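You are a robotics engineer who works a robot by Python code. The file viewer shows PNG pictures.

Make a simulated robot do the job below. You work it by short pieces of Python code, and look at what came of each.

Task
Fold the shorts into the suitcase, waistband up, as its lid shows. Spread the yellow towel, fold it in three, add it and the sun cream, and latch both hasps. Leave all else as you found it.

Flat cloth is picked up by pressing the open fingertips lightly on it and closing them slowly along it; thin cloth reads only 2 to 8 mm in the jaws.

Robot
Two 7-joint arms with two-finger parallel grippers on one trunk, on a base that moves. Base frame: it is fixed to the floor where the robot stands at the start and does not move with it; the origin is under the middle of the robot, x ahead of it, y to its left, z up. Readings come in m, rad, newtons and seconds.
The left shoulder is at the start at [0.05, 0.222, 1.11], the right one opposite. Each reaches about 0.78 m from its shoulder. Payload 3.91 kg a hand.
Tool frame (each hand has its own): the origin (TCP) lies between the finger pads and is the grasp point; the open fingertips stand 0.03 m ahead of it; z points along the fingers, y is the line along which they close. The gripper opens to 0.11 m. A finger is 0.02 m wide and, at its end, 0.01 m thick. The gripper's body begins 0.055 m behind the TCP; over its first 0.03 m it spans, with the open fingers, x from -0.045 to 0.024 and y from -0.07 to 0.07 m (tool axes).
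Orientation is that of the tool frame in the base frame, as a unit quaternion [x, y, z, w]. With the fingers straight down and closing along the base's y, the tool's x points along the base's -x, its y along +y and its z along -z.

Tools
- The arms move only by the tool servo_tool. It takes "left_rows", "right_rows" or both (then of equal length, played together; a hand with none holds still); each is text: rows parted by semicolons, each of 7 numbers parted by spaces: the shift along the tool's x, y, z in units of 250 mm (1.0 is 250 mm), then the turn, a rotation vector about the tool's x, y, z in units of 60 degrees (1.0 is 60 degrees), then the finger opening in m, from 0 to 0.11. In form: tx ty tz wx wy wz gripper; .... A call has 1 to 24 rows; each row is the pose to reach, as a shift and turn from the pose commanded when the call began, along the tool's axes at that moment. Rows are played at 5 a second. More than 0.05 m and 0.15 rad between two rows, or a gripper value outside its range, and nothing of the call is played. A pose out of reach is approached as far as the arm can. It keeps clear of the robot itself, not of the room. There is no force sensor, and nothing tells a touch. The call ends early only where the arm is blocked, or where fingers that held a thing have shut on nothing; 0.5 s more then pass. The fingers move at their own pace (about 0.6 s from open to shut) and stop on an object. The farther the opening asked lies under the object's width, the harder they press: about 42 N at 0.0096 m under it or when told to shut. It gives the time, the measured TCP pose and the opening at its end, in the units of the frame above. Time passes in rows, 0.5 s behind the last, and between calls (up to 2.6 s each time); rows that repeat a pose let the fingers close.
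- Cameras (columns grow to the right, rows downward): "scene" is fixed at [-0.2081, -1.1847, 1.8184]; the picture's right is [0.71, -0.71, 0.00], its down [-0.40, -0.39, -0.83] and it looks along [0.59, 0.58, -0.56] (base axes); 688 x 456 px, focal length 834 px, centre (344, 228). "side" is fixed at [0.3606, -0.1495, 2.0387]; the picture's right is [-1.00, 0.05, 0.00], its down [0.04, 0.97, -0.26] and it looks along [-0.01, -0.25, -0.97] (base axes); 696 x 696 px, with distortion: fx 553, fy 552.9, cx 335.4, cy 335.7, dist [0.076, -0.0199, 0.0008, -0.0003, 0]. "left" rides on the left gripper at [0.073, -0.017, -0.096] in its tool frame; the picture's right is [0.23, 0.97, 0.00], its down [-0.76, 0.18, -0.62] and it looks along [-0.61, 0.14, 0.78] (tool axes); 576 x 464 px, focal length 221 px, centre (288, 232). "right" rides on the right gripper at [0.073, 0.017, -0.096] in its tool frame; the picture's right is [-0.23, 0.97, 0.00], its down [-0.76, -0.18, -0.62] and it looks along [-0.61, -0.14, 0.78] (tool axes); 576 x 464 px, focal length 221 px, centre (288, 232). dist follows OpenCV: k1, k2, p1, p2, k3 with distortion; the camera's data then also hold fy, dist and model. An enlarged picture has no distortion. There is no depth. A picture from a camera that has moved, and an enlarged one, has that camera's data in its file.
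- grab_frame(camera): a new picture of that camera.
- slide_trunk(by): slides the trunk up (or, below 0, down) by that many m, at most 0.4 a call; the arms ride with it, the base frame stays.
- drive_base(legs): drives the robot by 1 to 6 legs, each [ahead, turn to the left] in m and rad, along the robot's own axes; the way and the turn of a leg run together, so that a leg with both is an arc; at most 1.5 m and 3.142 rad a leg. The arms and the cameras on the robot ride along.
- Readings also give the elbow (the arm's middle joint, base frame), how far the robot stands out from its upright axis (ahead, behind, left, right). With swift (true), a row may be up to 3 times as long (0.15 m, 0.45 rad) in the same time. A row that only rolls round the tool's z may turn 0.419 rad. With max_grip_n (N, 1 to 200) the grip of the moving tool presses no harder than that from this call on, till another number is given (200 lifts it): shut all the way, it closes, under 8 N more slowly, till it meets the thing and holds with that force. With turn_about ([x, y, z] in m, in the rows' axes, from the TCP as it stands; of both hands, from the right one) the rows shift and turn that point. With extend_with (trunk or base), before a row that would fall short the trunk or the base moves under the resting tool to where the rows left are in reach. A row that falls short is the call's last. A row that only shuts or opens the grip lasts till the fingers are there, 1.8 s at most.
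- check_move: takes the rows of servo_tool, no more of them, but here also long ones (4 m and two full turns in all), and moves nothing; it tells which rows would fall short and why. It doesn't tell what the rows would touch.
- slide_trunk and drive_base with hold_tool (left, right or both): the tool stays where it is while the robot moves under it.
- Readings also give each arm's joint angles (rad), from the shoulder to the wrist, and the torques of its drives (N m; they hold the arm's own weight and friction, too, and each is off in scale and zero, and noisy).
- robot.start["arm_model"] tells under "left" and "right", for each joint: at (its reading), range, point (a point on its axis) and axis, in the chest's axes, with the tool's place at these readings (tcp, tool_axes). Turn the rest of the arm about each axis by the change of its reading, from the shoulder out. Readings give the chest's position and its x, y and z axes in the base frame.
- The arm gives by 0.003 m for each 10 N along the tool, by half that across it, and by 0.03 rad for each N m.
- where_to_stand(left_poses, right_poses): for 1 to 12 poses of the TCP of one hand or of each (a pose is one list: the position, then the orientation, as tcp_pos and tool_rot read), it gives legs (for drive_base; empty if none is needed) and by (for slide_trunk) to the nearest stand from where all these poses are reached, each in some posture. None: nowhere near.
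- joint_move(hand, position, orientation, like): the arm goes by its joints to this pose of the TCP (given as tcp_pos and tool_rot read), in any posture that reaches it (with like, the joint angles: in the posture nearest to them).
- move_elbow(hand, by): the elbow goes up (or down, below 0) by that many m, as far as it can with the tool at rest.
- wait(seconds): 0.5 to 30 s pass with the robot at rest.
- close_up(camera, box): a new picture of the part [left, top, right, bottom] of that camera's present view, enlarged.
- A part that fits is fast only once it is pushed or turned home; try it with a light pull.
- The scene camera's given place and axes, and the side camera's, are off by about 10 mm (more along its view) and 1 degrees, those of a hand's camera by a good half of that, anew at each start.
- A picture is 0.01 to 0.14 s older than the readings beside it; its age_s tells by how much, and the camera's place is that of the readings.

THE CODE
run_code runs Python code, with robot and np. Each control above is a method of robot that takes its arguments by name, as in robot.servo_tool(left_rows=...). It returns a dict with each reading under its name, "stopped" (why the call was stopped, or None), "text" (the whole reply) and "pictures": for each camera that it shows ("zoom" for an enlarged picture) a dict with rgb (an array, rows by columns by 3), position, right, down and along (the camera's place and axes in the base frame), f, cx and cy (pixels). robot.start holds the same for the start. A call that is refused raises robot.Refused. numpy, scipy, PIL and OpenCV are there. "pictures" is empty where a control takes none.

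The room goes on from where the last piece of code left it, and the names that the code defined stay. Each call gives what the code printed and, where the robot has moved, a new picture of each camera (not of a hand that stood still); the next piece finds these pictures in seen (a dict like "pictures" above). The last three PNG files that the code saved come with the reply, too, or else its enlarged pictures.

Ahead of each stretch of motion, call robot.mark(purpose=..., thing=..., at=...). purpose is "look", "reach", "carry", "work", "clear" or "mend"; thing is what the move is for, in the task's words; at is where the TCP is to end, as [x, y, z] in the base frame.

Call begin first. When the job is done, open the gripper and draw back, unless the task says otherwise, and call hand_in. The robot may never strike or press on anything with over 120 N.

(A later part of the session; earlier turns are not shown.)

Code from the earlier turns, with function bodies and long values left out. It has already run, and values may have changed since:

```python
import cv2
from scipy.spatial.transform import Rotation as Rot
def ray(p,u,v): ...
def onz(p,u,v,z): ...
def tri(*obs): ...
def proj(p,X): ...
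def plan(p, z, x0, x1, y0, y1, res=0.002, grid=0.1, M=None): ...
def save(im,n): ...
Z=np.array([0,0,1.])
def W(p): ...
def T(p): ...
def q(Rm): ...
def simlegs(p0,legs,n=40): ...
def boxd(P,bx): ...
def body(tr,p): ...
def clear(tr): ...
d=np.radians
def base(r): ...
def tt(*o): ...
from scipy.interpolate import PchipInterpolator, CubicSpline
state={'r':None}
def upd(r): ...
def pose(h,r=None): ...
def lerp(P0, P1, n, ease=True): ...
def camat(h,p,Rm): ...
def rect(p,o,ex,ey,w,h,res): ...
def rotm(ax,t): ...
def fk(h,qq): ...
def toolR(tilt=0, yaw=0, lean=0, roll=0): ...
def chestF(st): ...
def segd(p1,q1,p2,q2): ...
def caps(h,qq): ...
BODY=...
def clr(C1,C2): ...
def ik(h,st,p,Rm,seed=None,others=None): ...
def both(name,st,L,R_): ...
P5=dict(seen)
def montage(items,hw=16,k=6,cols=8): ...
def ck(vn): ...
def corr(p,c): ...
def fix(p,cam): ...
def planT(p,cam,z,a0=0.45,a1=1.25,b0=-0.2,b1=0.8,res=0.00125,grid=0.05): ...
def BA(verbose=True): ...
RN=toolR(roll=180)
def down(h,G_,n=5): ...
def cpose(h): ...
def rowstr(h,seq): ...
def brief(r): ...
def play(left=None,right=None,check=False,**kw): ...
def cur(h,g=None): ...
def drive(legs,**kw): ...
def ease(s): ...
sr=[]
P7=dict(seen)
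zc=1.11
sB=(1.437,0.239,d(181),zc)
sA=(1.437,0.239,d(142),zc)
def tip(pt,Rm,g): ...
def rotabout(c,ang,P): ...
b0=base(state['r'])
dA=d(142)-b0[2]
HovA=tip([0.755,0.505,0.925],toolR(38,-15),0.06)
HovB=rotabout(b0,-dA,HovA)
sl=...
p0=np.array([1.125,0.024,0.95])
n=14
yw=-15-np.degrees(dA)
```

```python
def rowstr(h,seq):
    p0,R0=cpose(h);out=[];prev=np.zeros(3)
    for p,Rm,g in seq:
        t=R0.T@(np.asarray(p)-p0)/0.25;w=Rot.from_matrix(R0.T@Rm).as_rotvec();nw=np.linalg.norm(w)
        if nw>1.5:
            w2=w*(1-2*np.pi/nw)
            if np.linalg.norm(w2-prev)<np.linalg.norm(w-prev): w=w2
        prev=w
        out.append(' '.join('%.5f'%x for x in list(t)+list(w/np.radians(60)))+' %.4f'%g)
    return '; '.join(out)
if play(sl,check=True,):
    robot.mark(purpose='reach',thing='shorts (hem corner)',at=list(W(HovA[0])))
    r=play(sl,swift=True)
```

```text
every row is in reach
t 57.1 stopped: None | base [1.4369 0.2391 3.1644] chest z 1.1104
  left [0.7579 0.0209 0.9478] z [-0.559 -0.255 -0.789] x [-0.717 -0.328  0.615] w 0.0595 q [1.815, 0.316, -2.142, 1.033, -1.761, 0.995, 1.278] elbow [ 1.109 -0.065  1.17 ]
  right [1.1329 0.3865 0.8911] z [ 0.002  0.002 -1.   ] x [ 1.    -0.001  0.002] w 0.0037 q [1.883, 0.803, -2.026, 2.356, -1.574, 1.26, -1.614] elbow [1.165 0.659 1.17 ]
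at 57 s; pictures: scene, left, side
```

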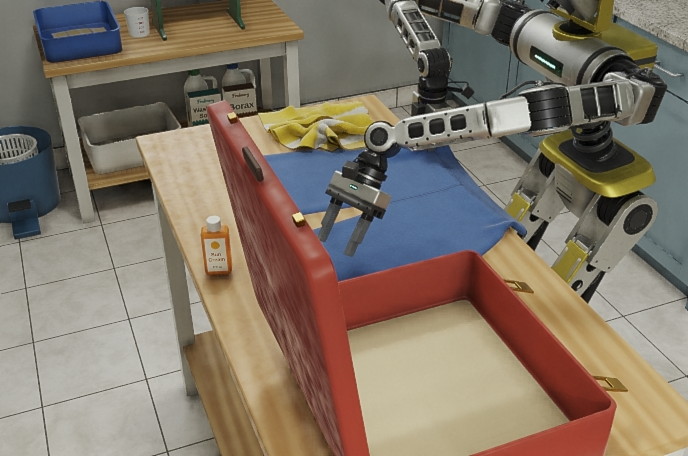

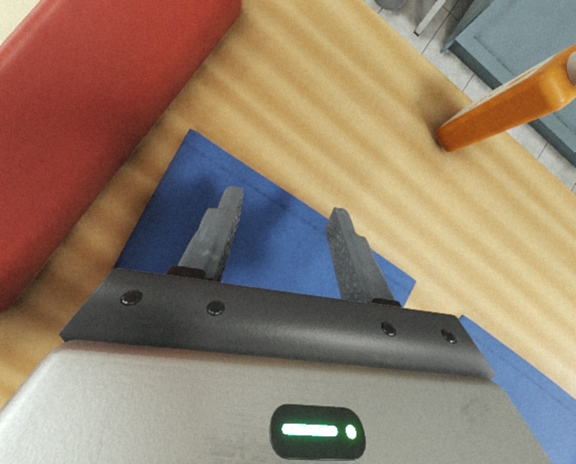

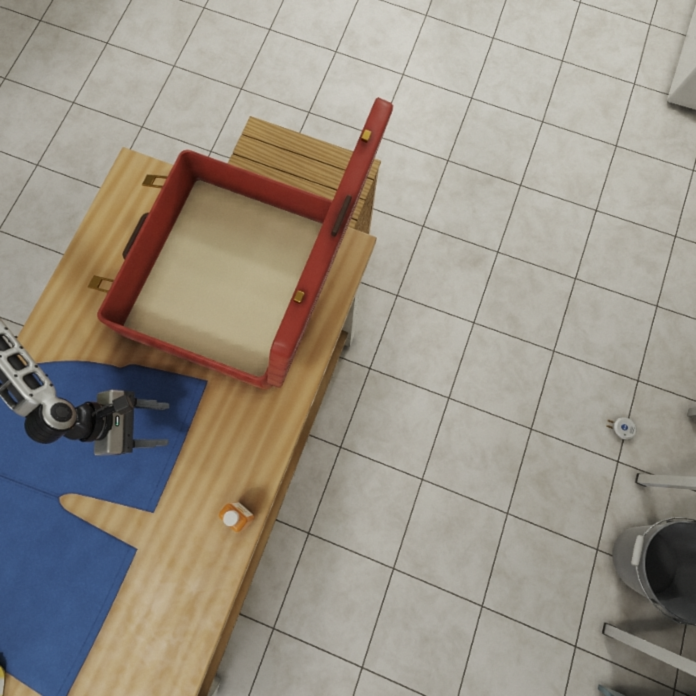

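```python
P8=dict(seen)
r=drive([[0,dA]],hold_tool='right')
```

```text
t 63.4 stopped: None | base [1.4341 0.2405 2.4864] chest z 1.1105
  left [0.7699 0.4956 0.9483] z [-0.594  0.153 -0.79 ] x [-0.765  0.198  0.613] w 0.0595 q [1.812, 0.319, -2.133, 1.033, -1.768, 1.002, 1.272] elbow [0.989 0.208 1.169]
  right [1.1318 0.3846 0.8916] z [-0.001  0.004 -1.   ] x [ 1.     0.005 -0.001] w 0.0036 q [1.735, 0.009, -1.815, 1.747, -1.449, 1.309, -2.107] elbow [1.289 0.615 1.154]
at 64 s; pictures: scene, left, side
```

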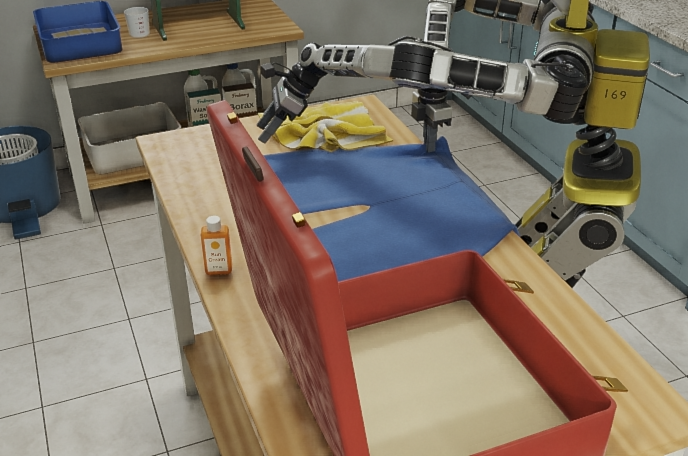

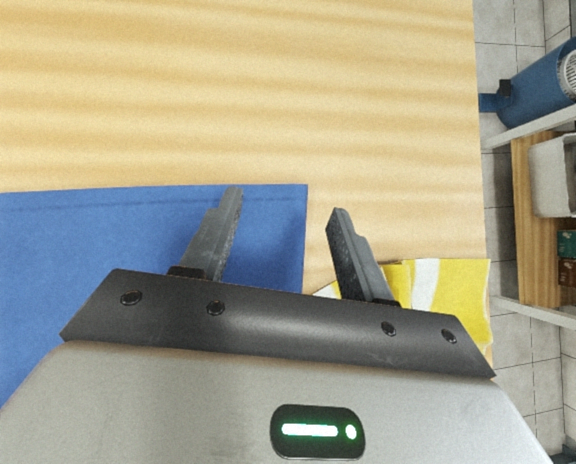

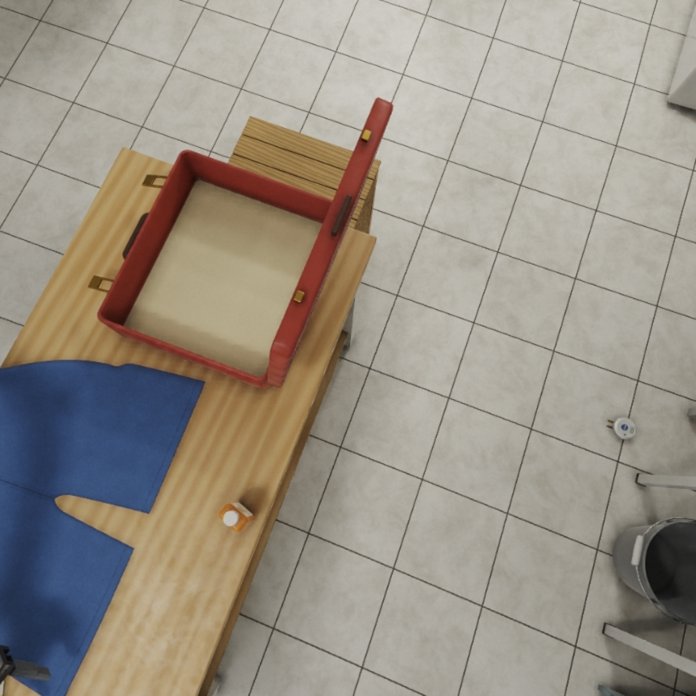

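```python
P9=dict(seen);L9=fix(P9['left'],'left')
print('hem corner',T(onz(L9,308,184,0.855)),T(onz(L9,306,230,0.857)),T(onz(L9,303,285,0.857)))
for nm,P_ in(('7',P7),('8',P8),('9',P9)):
    g=cv2.cvtColor(P_['side']['rgb'],cv2.COLOR_RGB2GRAY);c=cv2.cornerSubPix(g,np.array([[[205,380]],[[151,512]],[[135,548]]],np.float32),(5,5),(-1,-1),(3,30,0.01))
    print(nm,[T(onz(fix(P_['side'],'side'),*u[0],0.854))[:2] for u in c])
save(np.hstack([planT(P9['left'],'left',0.855,0.55,1.25,0.1,0.8,0.00125),planT(P9['scene'],'scene',0.855,0.55,1.25,-0.2,0.65,0.00125)]),'a.png')
```

```text
hem corner [0.7208 0.5348 0.855 ] [0.767  0.5287 0.857 ] [0.8217 0.5214 0.857 ]
7 [array([ 0.7192, -0.102 ]), array([0.7093, 0.1804]), array([0.7084, 0.2515])]
8 [array([ 0.7175, -0.1012]), array([0.7092, 0.1804]), array([0.7087, 0.2515])]
9 [array([ 0.7219, -0.098 ]), array([0.7168, 0.1851]), array([0.7152, 0.2524])]
at 64 s; pictures: a.png
```

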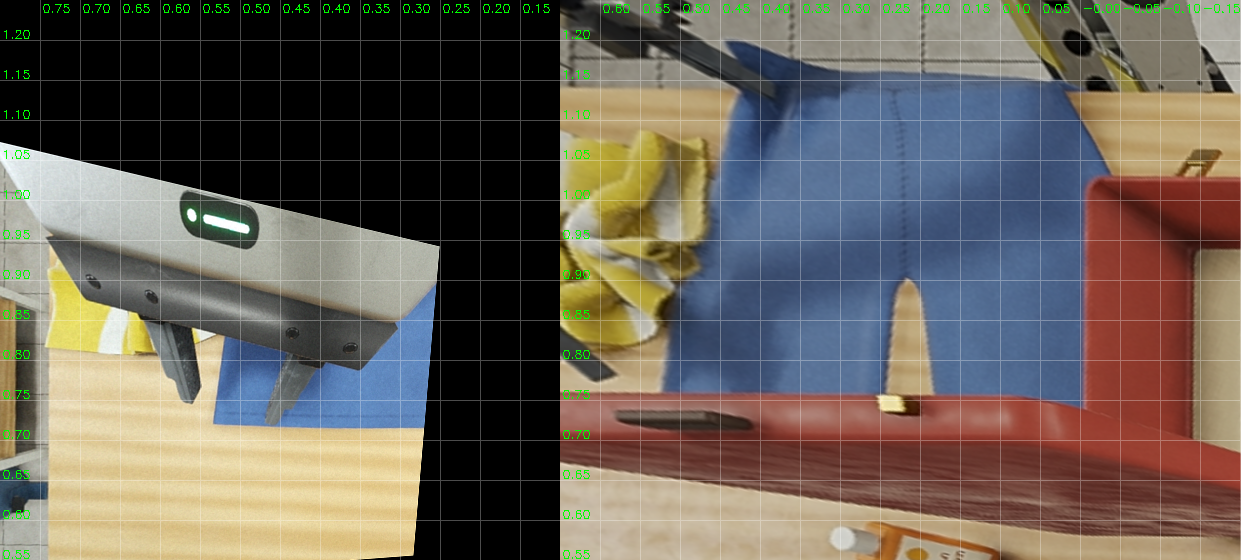

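```python
Rf=toolR(38,-15);yv=Rf[:,1];c0=np.array([0.757,0.508,0.8565])
sl=down('left',tip(c0,Rf,0.06))
for i in range(1,9):
    s=min(1,i/7);sl.append(tip(c0-yv*0.016*s,Rf,0.06*(1-s)))
if play(sl,check=True):
    robot.mark(purpose='work',thing='shorts (pinch the hem corner)',at=list(W(sl[-1][0])))
    r=play(sl);print(sl[-1][0])
```

```text
every row is in reach
t 66.3 stopped: None | base [1.4341 0.2406 2.4864] chest z 1.1105
  left [0.7711 0.4893 0.8819] z [-0.593  0.166 -0.788] x [-0.761  0.204  0.616] w 0.0039 q [1.7, 0.325, -2.168, 1.038, -1.869, 0.899, 1.367] elbow [0.985 0.208 1.136]
  right [1.1321 0.3846 0.8916] z [-0.001  0.004 -1.   ] x [ 1.     0.005 -0.001] w 0.0037 q [1.735, 0.009, -1.815, 1.747, -1.449, 1.309, -2.107] elbow [1.289 0.615 1.154]
[0.7707 0.4878 0.8801]
at 66 s; pictures: scene, left, side
```

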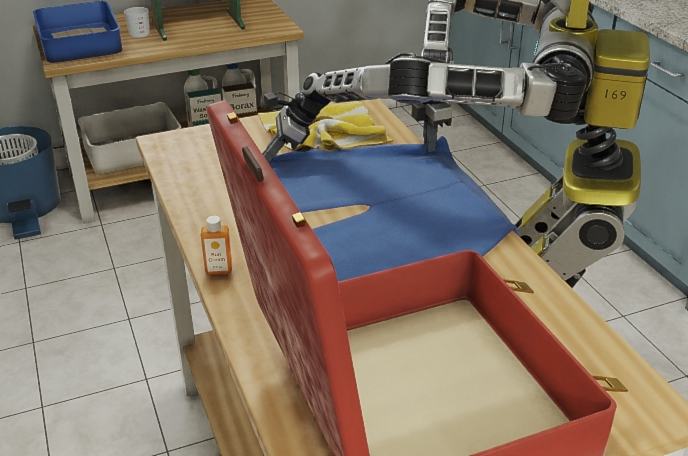

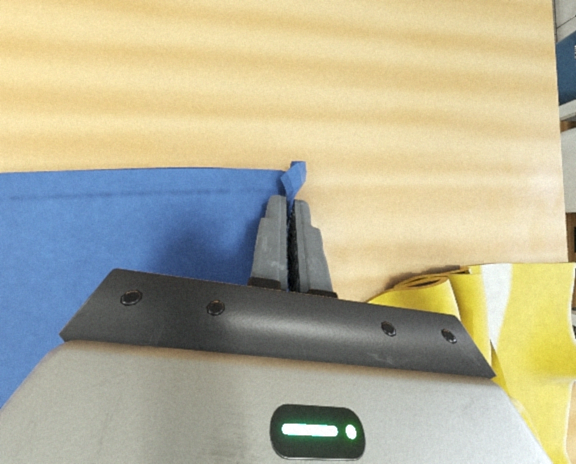

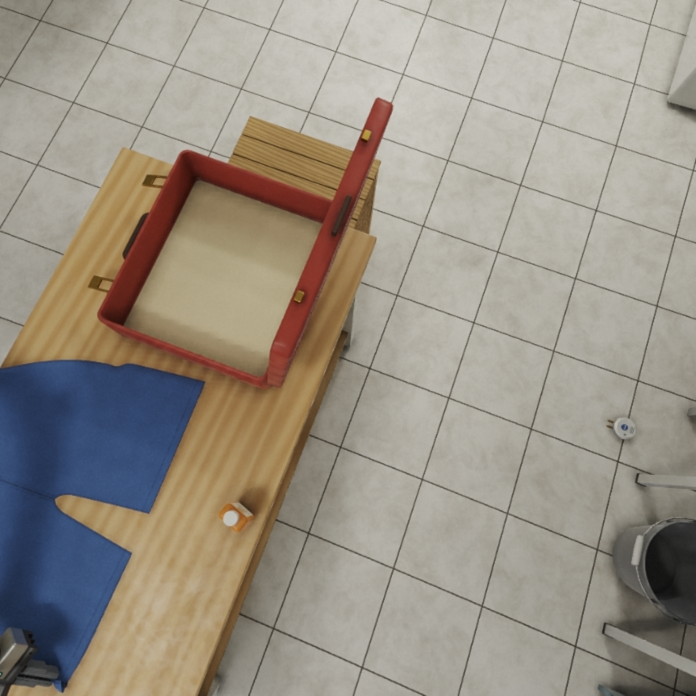

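```python
def track(name,st,L,R_,ql,qr):
    el=er=0
    if L is not None: ql,el=ik('left',st,L[0],L[1],seed=ql)
    if R_ is not None: qr,er=ik('right',st,R_[0],R_[1],seed=qr,others=caps('left',ql))
    if L is not None: ql,el=ik('left',st,L[0],L[1],seed=ql,others=caps('right',qr))
    print(name,'err %.3f %.3f'%(el,er),'arms %.3f'%clr(caps('left',ql),caps('right',qr)),'body %.3f %.3f'%(clr(caps('left',ql)[1:],BODY),clr(caps('right',qr)[1:],BODY)),ql.round(2),qr.round(2));return ql,qr
def qs(): return np.array(state['r']['left_joint angles']),np.array(state['r']['right_joint angles'])
def foldposes(th,g=0):
    t=d(th);c,s=np.cos(t),np.sin(t)
    rf=0.270-0.012*th/180; rn=0.158-0.010*th/180
    tl=np.interp(th,[0,60,110,180],[38,54,54,40]);yw=np.interp(th,[0,65,120,180],[-15,-22,-8,6])
    ln=np.interp(th,[0,65,110,180],[0,-15,-10,-15])
    far=tip([0.754,0.223+rf*c,0.858+0.93*rf*s+0.02*th/180],toolR(tl,yw),g)
    near=tip([1.131,0.227+rn*c,0.861+0.88*rn*s+0.018*th/180],toolR(0,0,ln,180),g)
    return far,near
ql,qr=qs();b0=base(state['r'])
for th,hd in[(30,142.5),(68,142.5),(68,162),(68,182),(100,182),(140,182),(178,182)]:
    ql,qr=track('%d %d'%(th,hd),(b0[0],b0[1],d(hd),1.11),*foldposes(th),ql,qr)
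ths=[68*ease(i/12) for i in range(1,13)]
sl,sr=zip(*[foldposes(t) for t in ths]);play(sl,sr,check=True)
```

```text
30 142 err 0.000 0.000 arms 0.123 body 0.264 0.126 [ 1.68  0.62 -1.65  1.41 -2.23  1.25  1.24] [ 1.76  0.06 -1.61  1.76 -1.33  1.4  -2.12]
68 142 err 0.000 0.000 arms 0.125 body 0.275 0.091 [ 1.52  1.04 -1.12  1.81 -2.29  1.43  0.95] [ 1.8  -0.08 -1.45  1.66 -1.22  1.42 -2.04]
68 162 err 0.000 0.000 arms 0.131 body 0.259 0.096 [ 1.75  0.53 -1.46  1.45 -2.18  1.18  0.95] [ 1.69  0.27 -1.36  1.95 -1.32  1.5  -1.74]
68 182 err 0.000 0.000 arms 0.107 body 0.204 0.097 [ 1.8  -0.04 -1.55  0.92 -1.97  0.95  0.73] [ 1.62  0.65 -1.24  2.25 -1.33  1.57 -1.48]
100 182 err 0.000 0.000 arms 0.114 body 0.244 0.085 [ 1.71  0.33 -1.35  1.26 -2.13  1.13  0.74] [ 1.76  0.31 -1.36  2.02 -1.33  1.54 -1.36]
140 182 err 0.000 0.000 arms 0.112 body 0.264 0.103 [ 1.48  0.61 -1.2   1.37 -2.2   1.18  0.66] [ 1.81  0.04 -1.56  1.8  -1.38  1.33 -1.34]
178 182 err 0.000 0.000 arms 0.101 body 0.263 0.123 [ 1.24  0.61 -1.19  1.24 -2.32  1.09  0.71] [ 1.65 -0.04 -1.68  1.74 -1.58  1.19 -1.31]
every row is in reach
at 66 s; pictures: scene, side
```

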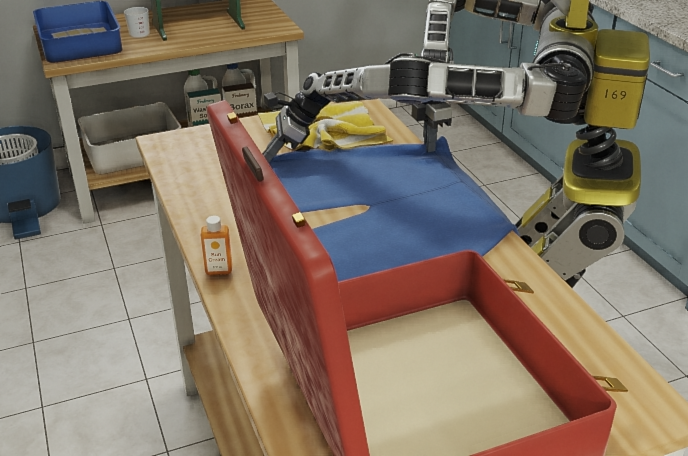

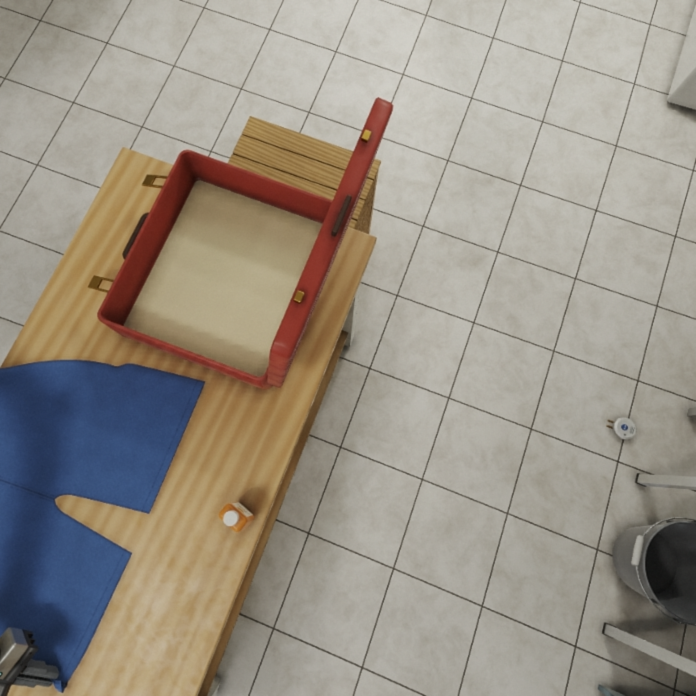

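```python
def catx(r,h,c):
    s=np.sqrt(h*h+2*h*c);return r-s+c*np.arcsinh(s/c)
def upposes(u):
    hf,hn=0.228*u,0.128*u
    far=tip([0.754,0.223+catx(0.270,hf,0.04),0.858+hf],toolR(38+16*u,-15-7*u),0)
    near=tip([1.131,0.227+catx(0.158,hn,0.022),0.861+hn],toolR(0,0,-15*u,180),0)
    return far,near
sl,sr=zip(*[upposes(ease(i/12)) for i in range(1,13)]);print(sl[-1][0],sr[-1][0])
if play(sl,sr,check=True):
    robot.mark(purpose='work',thing='shorts (fold leg on leg)',at=list(W(sl[-1][0])))
    r=play(sl,sr)
```

```text
[0.7765 0.3225 1.1036] [1.131  0.3017 1.018 ]
every row is in reach
t 69.2 stopped: None | base [1.4341 0.2405 2.4864] chest z 1.1107
  left [0.7765 0.3223 1.1037] z [-0.749  0.304 -0.588] x [-0.545  0.222  0.809] w 0.0039 q [2.283, 1.012, -2.14, 1.805, -2.068, 1.073, 1.201] elbow [ 1.002 -0.012  1.215]
  right [1.1309 0.3018 1.0178] z [ 0.002 -0.262 -0.965] x [ 1.    -0.002  0.003] w 0.0036 q [1.822, -0.051, -1.496, 1.669, -1.183, 1.375, -2.077] elbow [1.285 0.595 1.186]
at 70 s; pictures: scene, right, left, side
```

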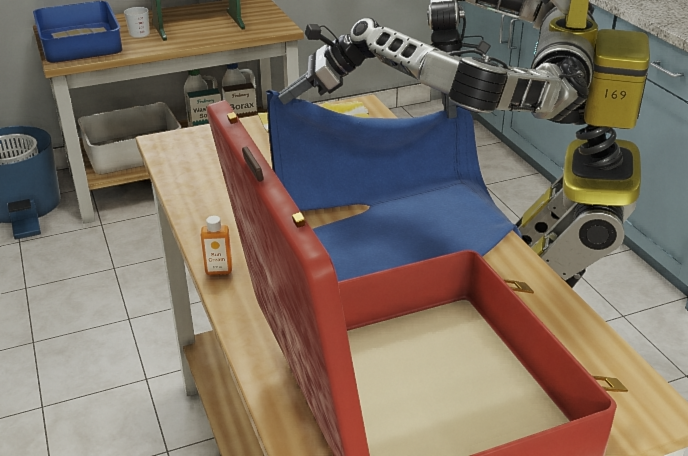

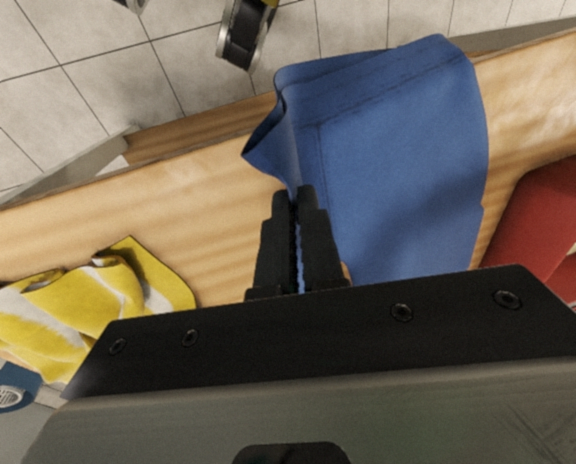

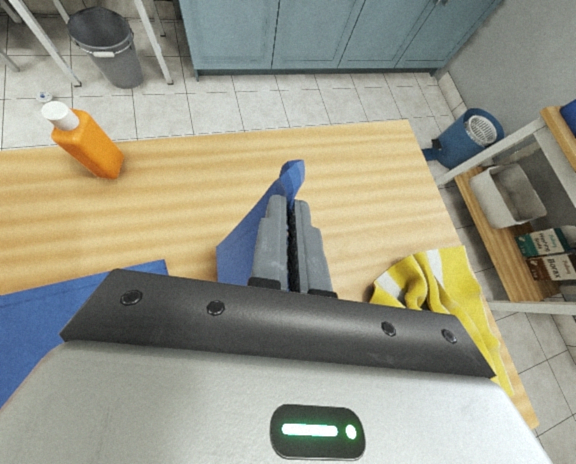

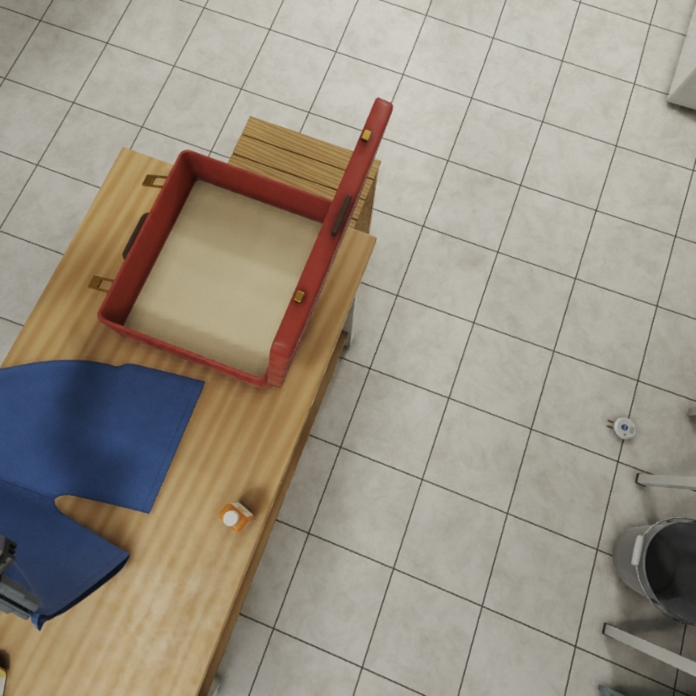

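```python
P10=dict(seen)
robot.mark(purpose='work',thing='shorts (fold leg on leg)',at=list(W(pose('left')[0])))
r=drive([[0,d(182)-base(state['r'])[2]]],hold_tool='both')
```

```text
t 76.5 stopped: None | base [1.4332 0.2387 3.1654] chest z 1.1103
  left [0.7771 0.3262 1.1032] z [-0.748  0.303 -0.591] x [-0.547  0.223  0.807] w 0.0039 q [1.92, -0.077, -1.831, 0.901, -1.719, 0.796, 0.77] elbow [1.111 0.052 1.206]
  right [1.1307 0.3044 1.0178] z [-0.002 -0.261 -0.965] x [ 1.    -0.001 -0.001] w 0.0036 q [1.915, 0.737, -1.567, 2.26, -1.223, 1.325, -1.59] elbow [1.155 0.641 1.189]
at 77 s; pictures: scene, side
```

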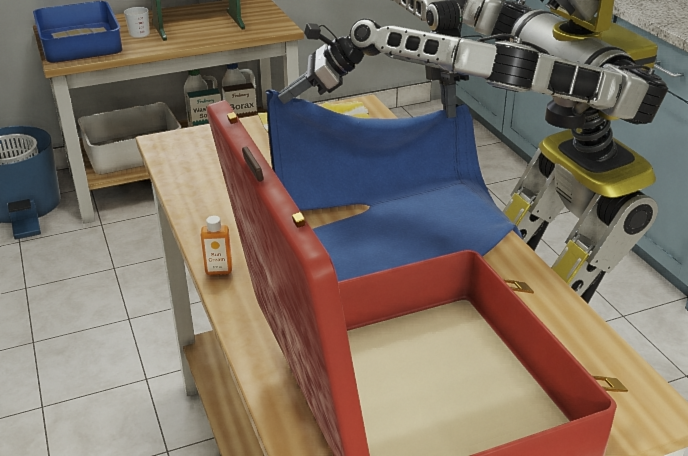

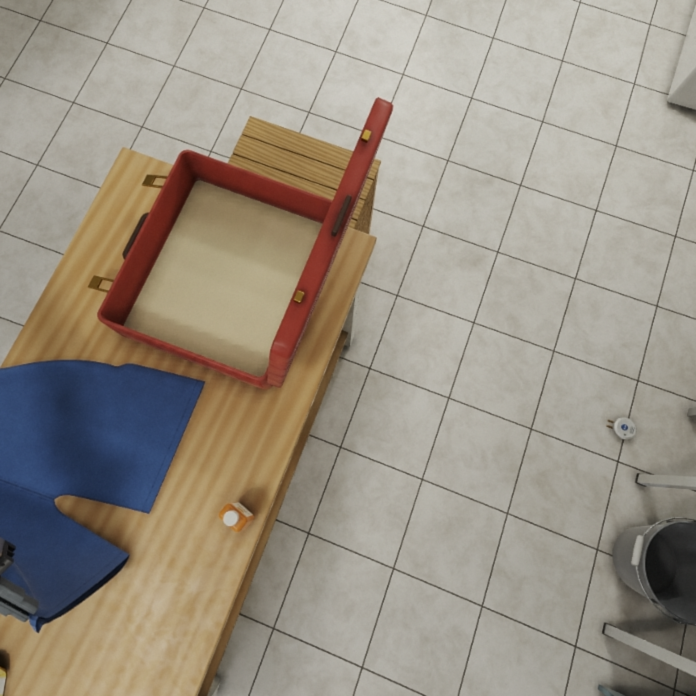

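```python
def smoothpath(keys,n,easef=ease):
    # keys: list of (t,vector); returns n samples
    t=np.array([k[0] for k in keys],float);v=np.array([k[1] for k in keys],float);f=PchipInterpolator(t,v)
    return [f(t[0]+(t[-1]-t[0])*easef(i/n)) for i in range(1,n+1)]
# (b, height, tilt, yaw, lean)
kf=[(0,[0.335,0.228,54,-22,0]),(0.12,[0.222,0.255,54,-14,0])]
kn=[(0,[0.297,0.128,0,0,-15]),(0.12,[0.227,0.148,0,0,-10])]
for t,u in[(0.235,0.97),(0.29,0.75),(0.36,0.48),(0.42,0.26),(0.46,0.12)]:
    hf,hn=0.228*u,0.128*u+0.008
    kf.append((t,[0.222-catx(0.268,hf,0.045),hf,np.interp(t,[.12,.46],[54,40]),np.interp(t,[.12,.46],[-14,6]),np.interp(t,[.12,.46],[0,-5])]))
    kn.append((t,[0.227-catx(0.156,hn,0.028),hn,0,0,-12]))
N=20
sl=[tip([0.754,v[0],0.858+v[1]],toolR(v[2],v[3],v[4]),0) for v in smoothpath(kf,N)]
sr=[tip([1.131,v[0],0.861+v[1]],toolR(v[2],v[3],v[4],180),0) for v in smoothpath(kn,N)]
print(kf[-1],kn[-1])
if play(sl,sr,check=True):
    robot.mark(purpose='work',thing='shorts (fold leg on leg)',at=list(W(sl[-1][0])))
    r=play(sl,sr)
```

```text
(0.46, [np.float64(-0.03673519401078587), 0.02736, np.float64(40.0), np.float64(6.0), np.float64(-5.0)]) (0.46, [np.float64(0.08002207973255623), 0.02336, 0, 0, -12])
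every row is in reach
t 81.5 stopped: None | base [1.4332 0.2387 3.1654] chest z 1.111
  left [ 0.7723 -0.0326  0.9071] z [-0.633 -0.133 -0.763] x [-0.768 -0.022  0.64 ] w 0.0038 q [1.744, 0.56, -2.101, 1.222, -1.941, 0.785, 0.997] elbow [ 1.135 -0.132  1.146]
  right [1.1312 0.0858 0.9134] z [-0.003 -0.204 -0.979] x [ 1.     0.002 -0.004] w 0.0036 q [1.763, -0.106, -1.766, 1.689, -1.454, 1.136, -1.346] elbow [1.092 0.404 1.163]
at 82 s; pictures: scene, right, left, side
```

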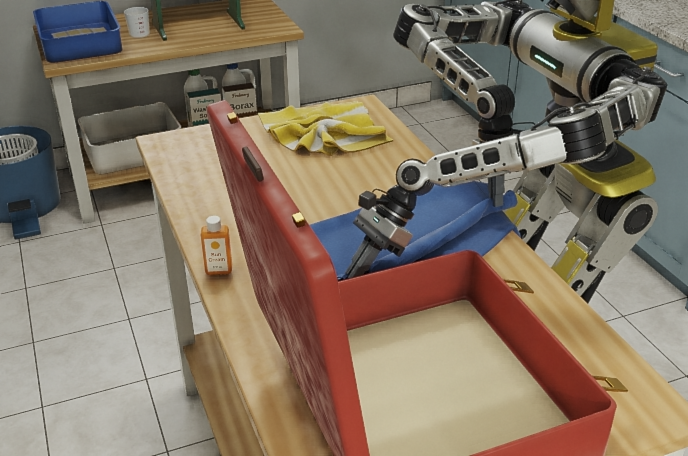

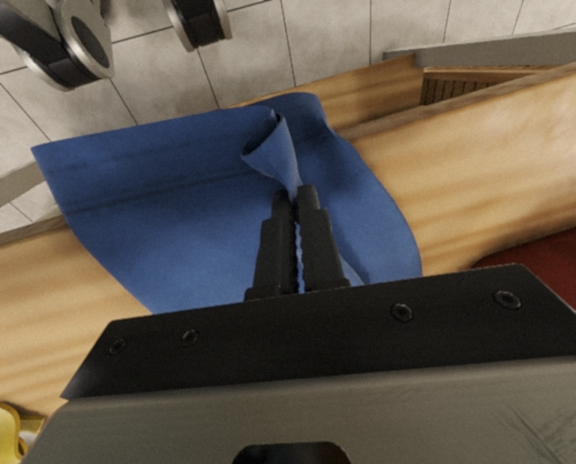

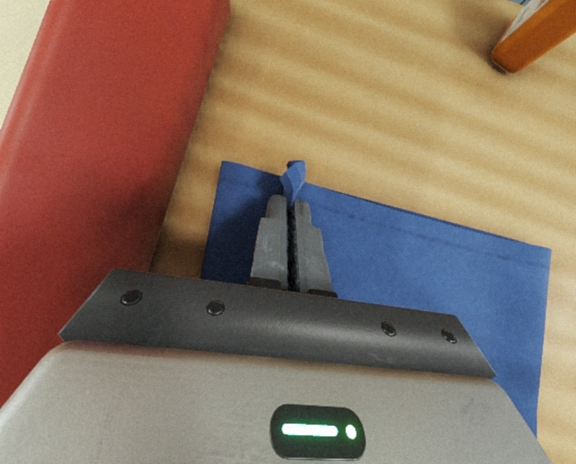

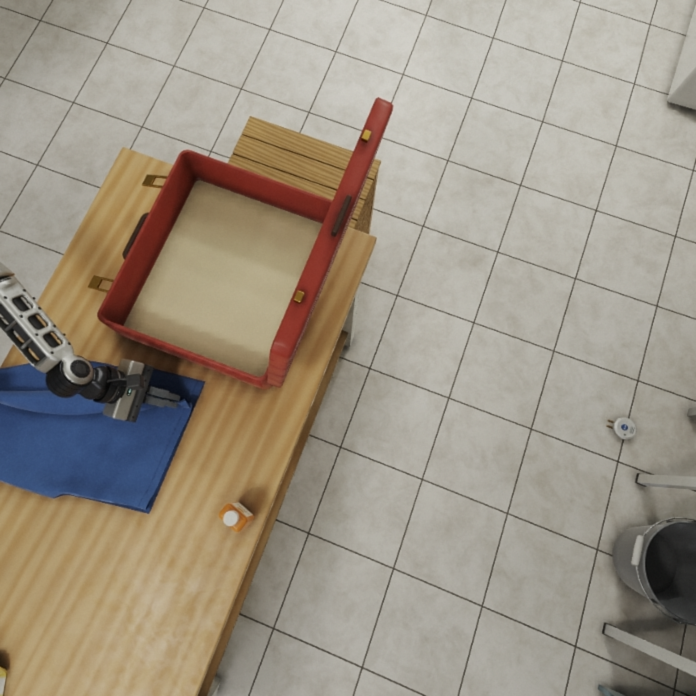

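```python
P11=dict(seen)
z=robot.close_up(camera='side',box=[0,330,232,562])['pictures']['zoom']
z2=robot.close_up(camera='scene',box=[300,160,540,320])['pictures']['zoom']
save(np.hstack([planT(z,'side',0.857,0.65,1.22,-0.15,0.3,0.0008),planT(P11['right'],'right',0.86,0.65,1.22,-0.15,0.3,0.0008)]),'a.png');save(z['rgb'],'b.png');save(z2['rgb'],'c.png')
```

```text
at 82 s; pictures: a.png, b.png, c.png
```

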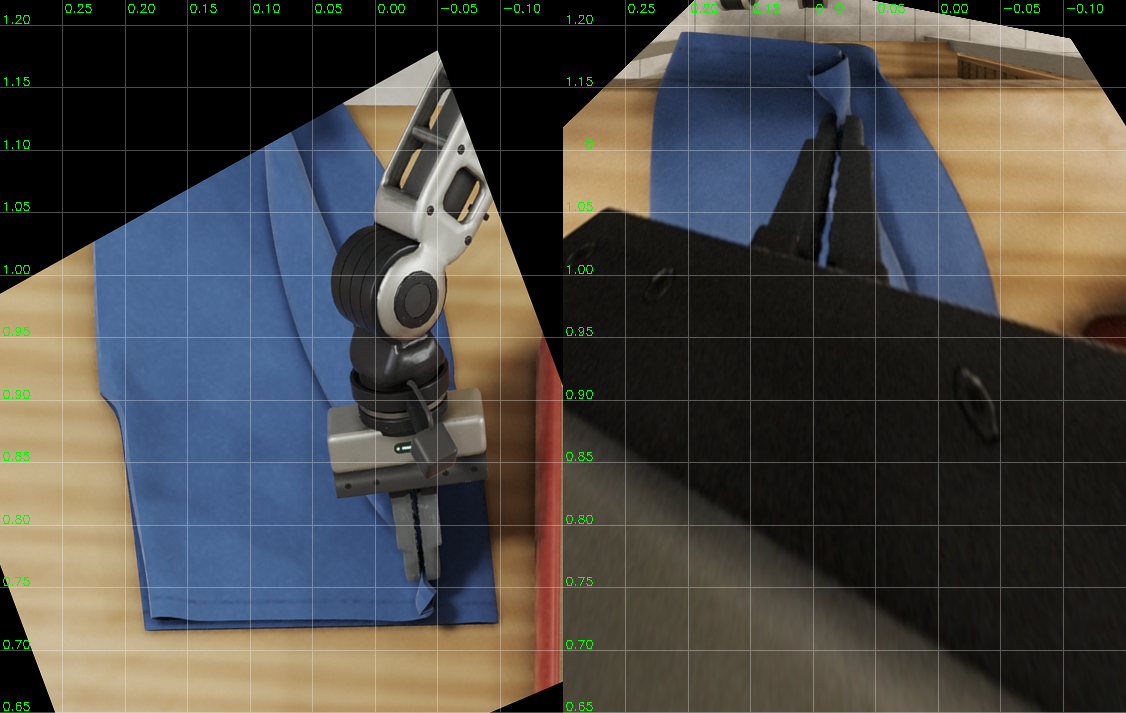

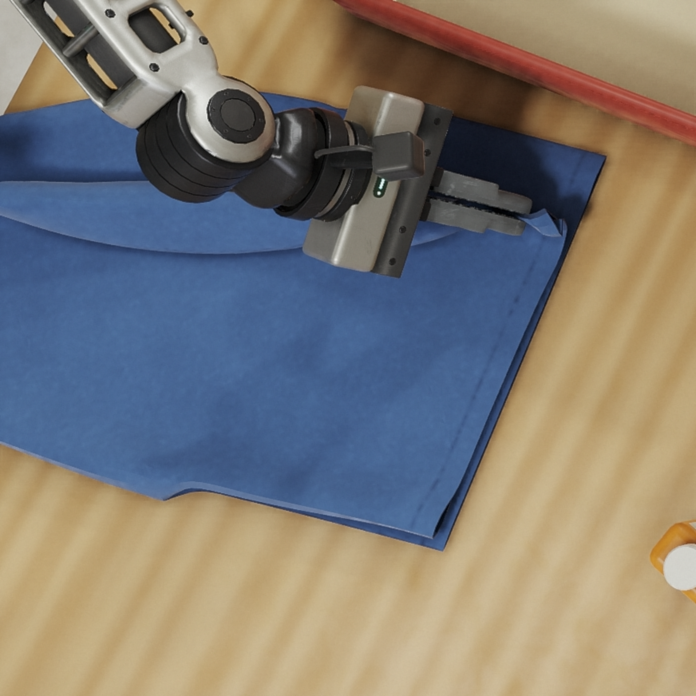

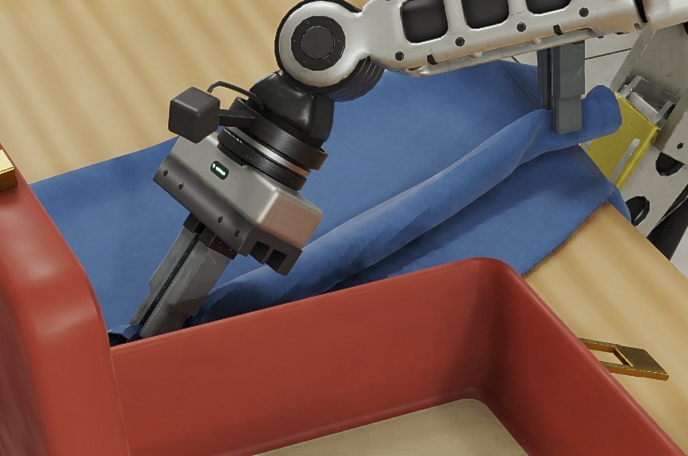

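```python
RL=toolR(40,6,-8);RR=toolR(0,0,-12,180)
sl=[tip([0.751,-0.041,0.877],RL,0),tip([0.750,-0.046,0.874],RL,0.012),tip([0.750,-0.058,0.874],RL,0.026),tip([0.750,-0.074,0.874],RL,0.03),tip([0.750,-0.086,0.876],RL,0.03),
    tip([0.754,-0.088,0.90],RL,0.03),tip([0.766,-0.086,0.935],RL,0.03),tip([0.785,-0.08,0.965],RL,0.03)]
sr=[tip([1.131,0.074,0.877],RR,0),tip([1.131,0.069,0.875],RR,0.012),tip([1.131,0.057,0.875],RR,0.026),tip([1.131,0.043,0.875],toolR(0,0,-15,180),0.03),tip([1.131,0.032,0.877],toolR(0,0,-17,180),0.03),
    tip([1.131,0.030,0.90],toolR(0,0,-18,180),0.03),tip([1.131,0.04,0.935],toolR(0,0,-18,180),0.03),tip([1.131,0.065,0.965],toolR(0,0,-18,180),0.03)]
def corners(P):
    p,Rm,g=P;return np.array([p+Rm@np.array([x,y,z]) for x in(-.045,.024) for y in(-.07,.07) for z in(-.055,-.085)])
print([corners(P)[:,1].min().round(3) for P in sl])
if play(sl,sr,check=True):
    robot.mark(purpose='clear',thing='shorts',at=list(W(sl[-1][0])))
    r=play(sl,sr)
```

```text
[np.float64(-0.096), np.float64(-0.101), np.float64(-0.113), np.float64(-0.129), np.float64(-0.141), np.float64(-0.143), np.float64(-0.141), np.float64(-0.135)]
every row is in reach
t 83.9 stopped: None | base [1.4332 0.2387 3.1654] chest z 1.1104
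  left [ 0.8031 -0.0753  0.9875] z [-0.628 -0.172 -0.759] x [-0.772  0.01   0.636] w 0.0298 q [1.953, 0.723, -2.114, 1.405, -1.868, 0.922, 0.873] elbow [ 1.174 -0.172  1.188]
  right [1.1314 0.0738 0.9937] z [-0.002 -0.307 -0.952] x [ 1.     0.001 -0.002] w 0.0299 q [1.859, -0.056, -1.607, 1.695, -1.354, 1.18, -1.37] elbow [1.097 0.418 1.194]
at 84 s; pictures: scene, right, left, side
```

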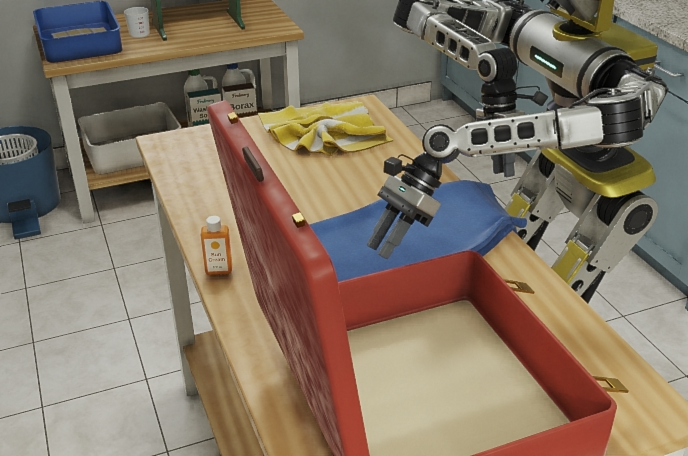

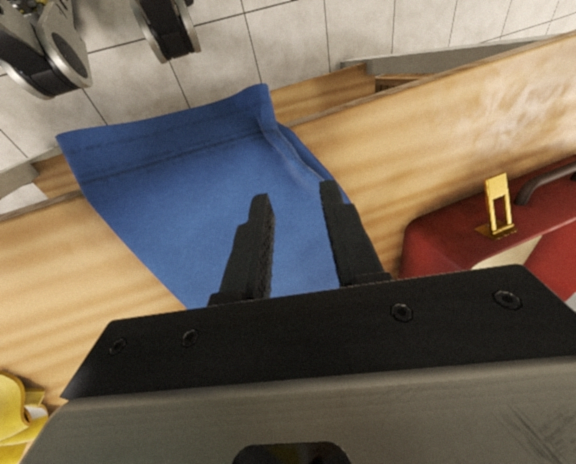

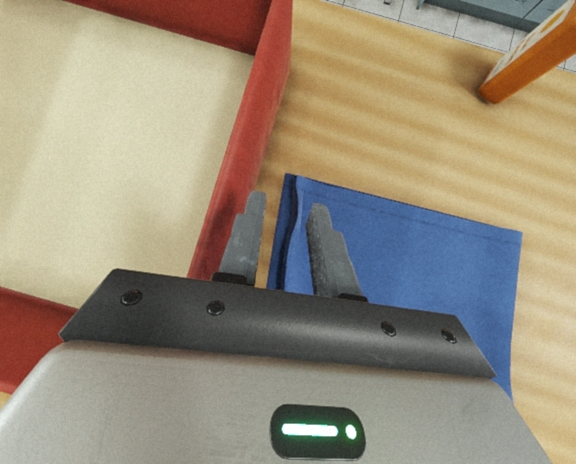

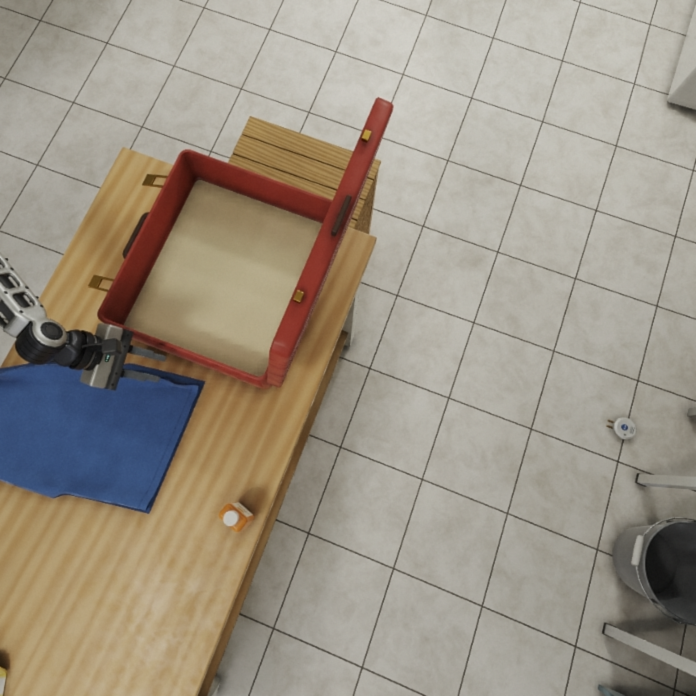

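```python
P12=dict(seen)
def shift(p1,p2,box):
    g=[cv2.cvtColor(p['rgb'],cv2.COLOR_RGB2GRAY)[box[1]:box[3],box[0]:box[2]].astype(np.float32) for p in(p1,p2)]
    M=np.eye(2,3,dtype=np.float32);cv2.findTransformECC(g[0],g[1],M,cv2.MOTION_TRANSLATION);return M[:,2]
print('suitcase shift px',shift(P11['side'],P12['side'],[85,270,118,300]),shift(P11['side'],P12['side'],[285,283,312,310]),shift(P11['side'],P12['side'],[138,168,170,195]))
z=robot.close_up(camera='side',box=[0,330,232,562])['pictures']['zoom']
z2=robot.close_up(camera='scene',box=[400,150,560,280])['pictures']['zoom']
z3=robot.close_up(camera='right',box=[40,60,360,320])['pictures']['zoom']
save(np.hstack([planT(z,'side',0.857,0.65,1.22,-0.15,0.3,0.0008),planT(P12['right'],'right',0.852,0.65,1.22,-0.15,0.3,0.0008)]),'a.png');save(z2['rgb'],'b.png');save(z3['rgb'],'c.png')
R12=fix(P12['right'],'right');R11=fix(P11['right'],'right')
print(tt((R12,56,135),(R11,30,148)))
```

```text
suitcase shift px [-0.1443 -0.764 ] [-0.1857 -0.3272] [ 0.392  -0.4229]
(array([1.1939, 0.2151, 0.8483]), [0.0001, 0.0001])
at 84 s; pictures: a.png, b.png, c.png
```

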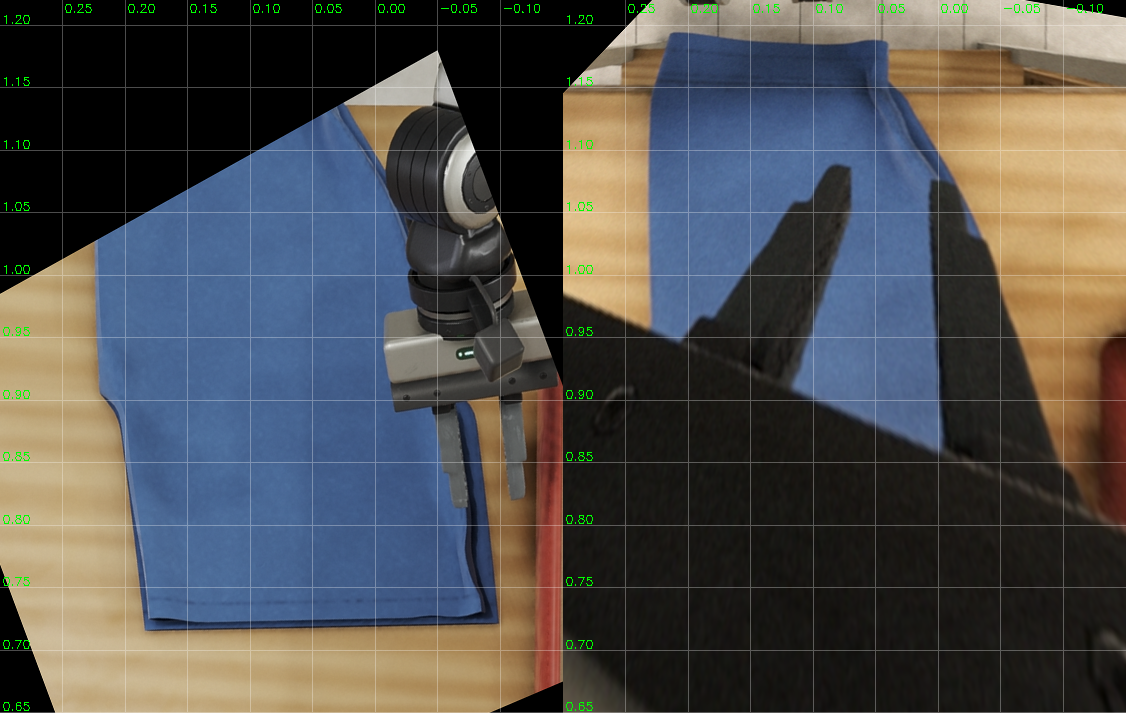

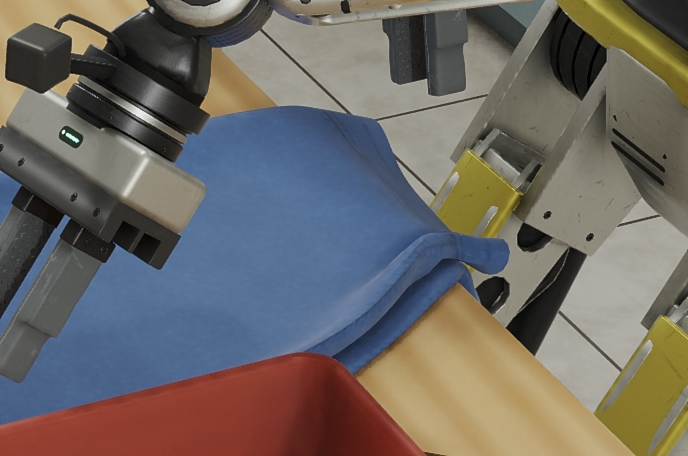

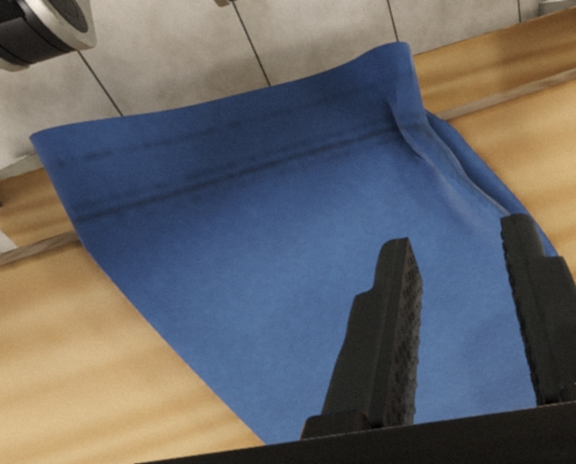

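```python
sdF=fix(P12['side'],'side');scF=fix(P12['scene'],'scene')
L5f=fix(P5['left'],'left');L12=fix(P12['left'],'left')
print('rim FL',tt((sdF,100,317),(scF,472,252)),'rim FR',tt((sdF,185,151),(scF,615,404)))
print('floor FL',tt((scF,466,299),(sdF,123,325)))
save(np.hstack([planT(P12['side'],'side',0.958,0.5,1.05,-0.6,-0.05,0.0008),planT(P12['side'],'side',0.856,0.5,1.05,-0.6,-0.05,0.0008)]),'a.png')
def hR(h,tilt,conv=12):
    # closing line across the cloth, cameras outward, fingers converging
    s=-1 if h=='left' else 1
    return rotm(np.array([0,1.,0]),d(tilt))@toolR(0,0,-s*conv,90*s)
for h in('left','right'): print(hR(h,90).round(2))
def pair(a,b,z,tilt,g=0,half=0.058): return tip([a,b-half,z],hR('left',tilt),g),tip([a,b+half,z],hR('right',tilt),g)
ql,qr=qs()
s1=(1.70,0.239,d(181),1.11);s2=(1.435,-0.27,d(180),1.11)
ql,qr=track('mid',s1,tip([1.15,0.0,0.95],toolR(60,0,0,-45),0),tip([1.28,0.15,0.92],toolR(45,0,-15,135),0),ql,qr)
for nm,st,k in[('pre',s1,(1.22,0.13,0.845,90)),('grasp',s1,(1.147,0.13,0.845,90)),('lift',s1,(1.15,0.15,1.1,75)),('top',s1,(1.2,0.22,1.44,70)),('top2',s2,(0.935,-0.27,1.44,70)),('in',s2,(0.8,-0.27,1.3,70)),('back',s2,(0.67,-0.27,1.1,68)),('fwd',s2,(0.75,-0.27,0.99,35)),('end',s2,(0.85,-0.27,0.885,5))]:
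    ql,qr=track(nm,st,*pair(*k),ql,qr)
```

```text
rim FL (array([ 0.9439, -0.1377,  0.9539]), [0.0008, 0.0008]) rim FR (array([ 0.9402, -0.542 ,  0.9586]), [0.0026, 0.0026])
floor FL (array([ 0.9351, -0.15  ,  0.8606]), [0.0015, 0.0015])
[[-0.21 -0.   -0.98]
 [-0.98  0.    0.21]
 [ 0.    1.   -0.  ]]
[[-0.21  0.   -0.98]
 [ 0.98  0.   -0.21]
 [ 0.   -1.   -0.  ]]
mid err 0.000 0.000 arms 0.069 body 0.231 0.118 [ 1.09  1.04 -1.19  2.13 -2.74  1.15  1.98] [ 2.01 -0.04 -2.03  2.02 -2.21  1.23 -1.49]
pre err 0.000 0.043 arms 0.051 body 0.040 0.102 [-0.3  -0.08  0.01  2.03 -2.15  0.31  0.52] [ 1.65 -0.34 -2.54  1.76 -2.83  1.76 -2.1 ]
grasp err 0.000 0.054 arms 0.046 body 0.030 0.174 [-0.05 -0.15  0.07  1.81 -2.18  0.37  0.49] [ 1.65 -0.29 -2.54  1.55 -2.83  1.52 -2.17]
lift err 0.000 0.000 arms 0.068 body 0.196 0.156 [ 0.76  0.4  -0.38  2.2  -2.83  1.43  2.08] [ 2.13  0.28 -1.98  1.97 -2.56  1.21 -2.75]
top err 0.000 0.109 arms 0.058 body 0.126 0.086 [ 1.99  0.06 -0.45  1.33 -2.55  1.9   2.11] [ 2.94  0.35 -2.16  1.7  -1.87  0.79 -2.97]
top2 err 0.000 0.112 arms 0.057 body 0.119 0.094 [ 2.08  0.16 -0.67  1.31 -2.34  1.8   2.25] [ 2.94  0.38 -2.17  1.72 -1.9   0.76 -2.97]
in err 0.000 0.043 arms 0.066 body 0.236 0.132 [ 1.78  0.29 -0.92  1.37 -2.38  1.38  2.31] [ 2.74  0.16 -2.54  1.53 -1.92  0.38 -2.97]
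back err 0.000 0.013 arms 0.068 body 0.232 0.197 [ 1.42  0.18 -0.95  1.   -2.59  0.89  2.2 ] [ 2.12  0.07 -2.54  1.05 -2.13  0.27 -2.97]
fwd err 0.000 0.079 arms 0.067 body 0.240 0.206 [ 1.56  0.27 -1.33  1.04 -1.96  1.18  2.28] [ 2.16  0.14 -2.54  1.42 -1.9   0.35 -2.97]
end err 0.000 0.129 arms 0.068 body 0.240 0.217 [ 1.59  0.28 -1.65  1.03 -1.41  1.31  2.29] [ 2.11  0.17 -2.54  1.66 -1.68  0.39 -2.97]
at 84 s; pictures: a.png
```

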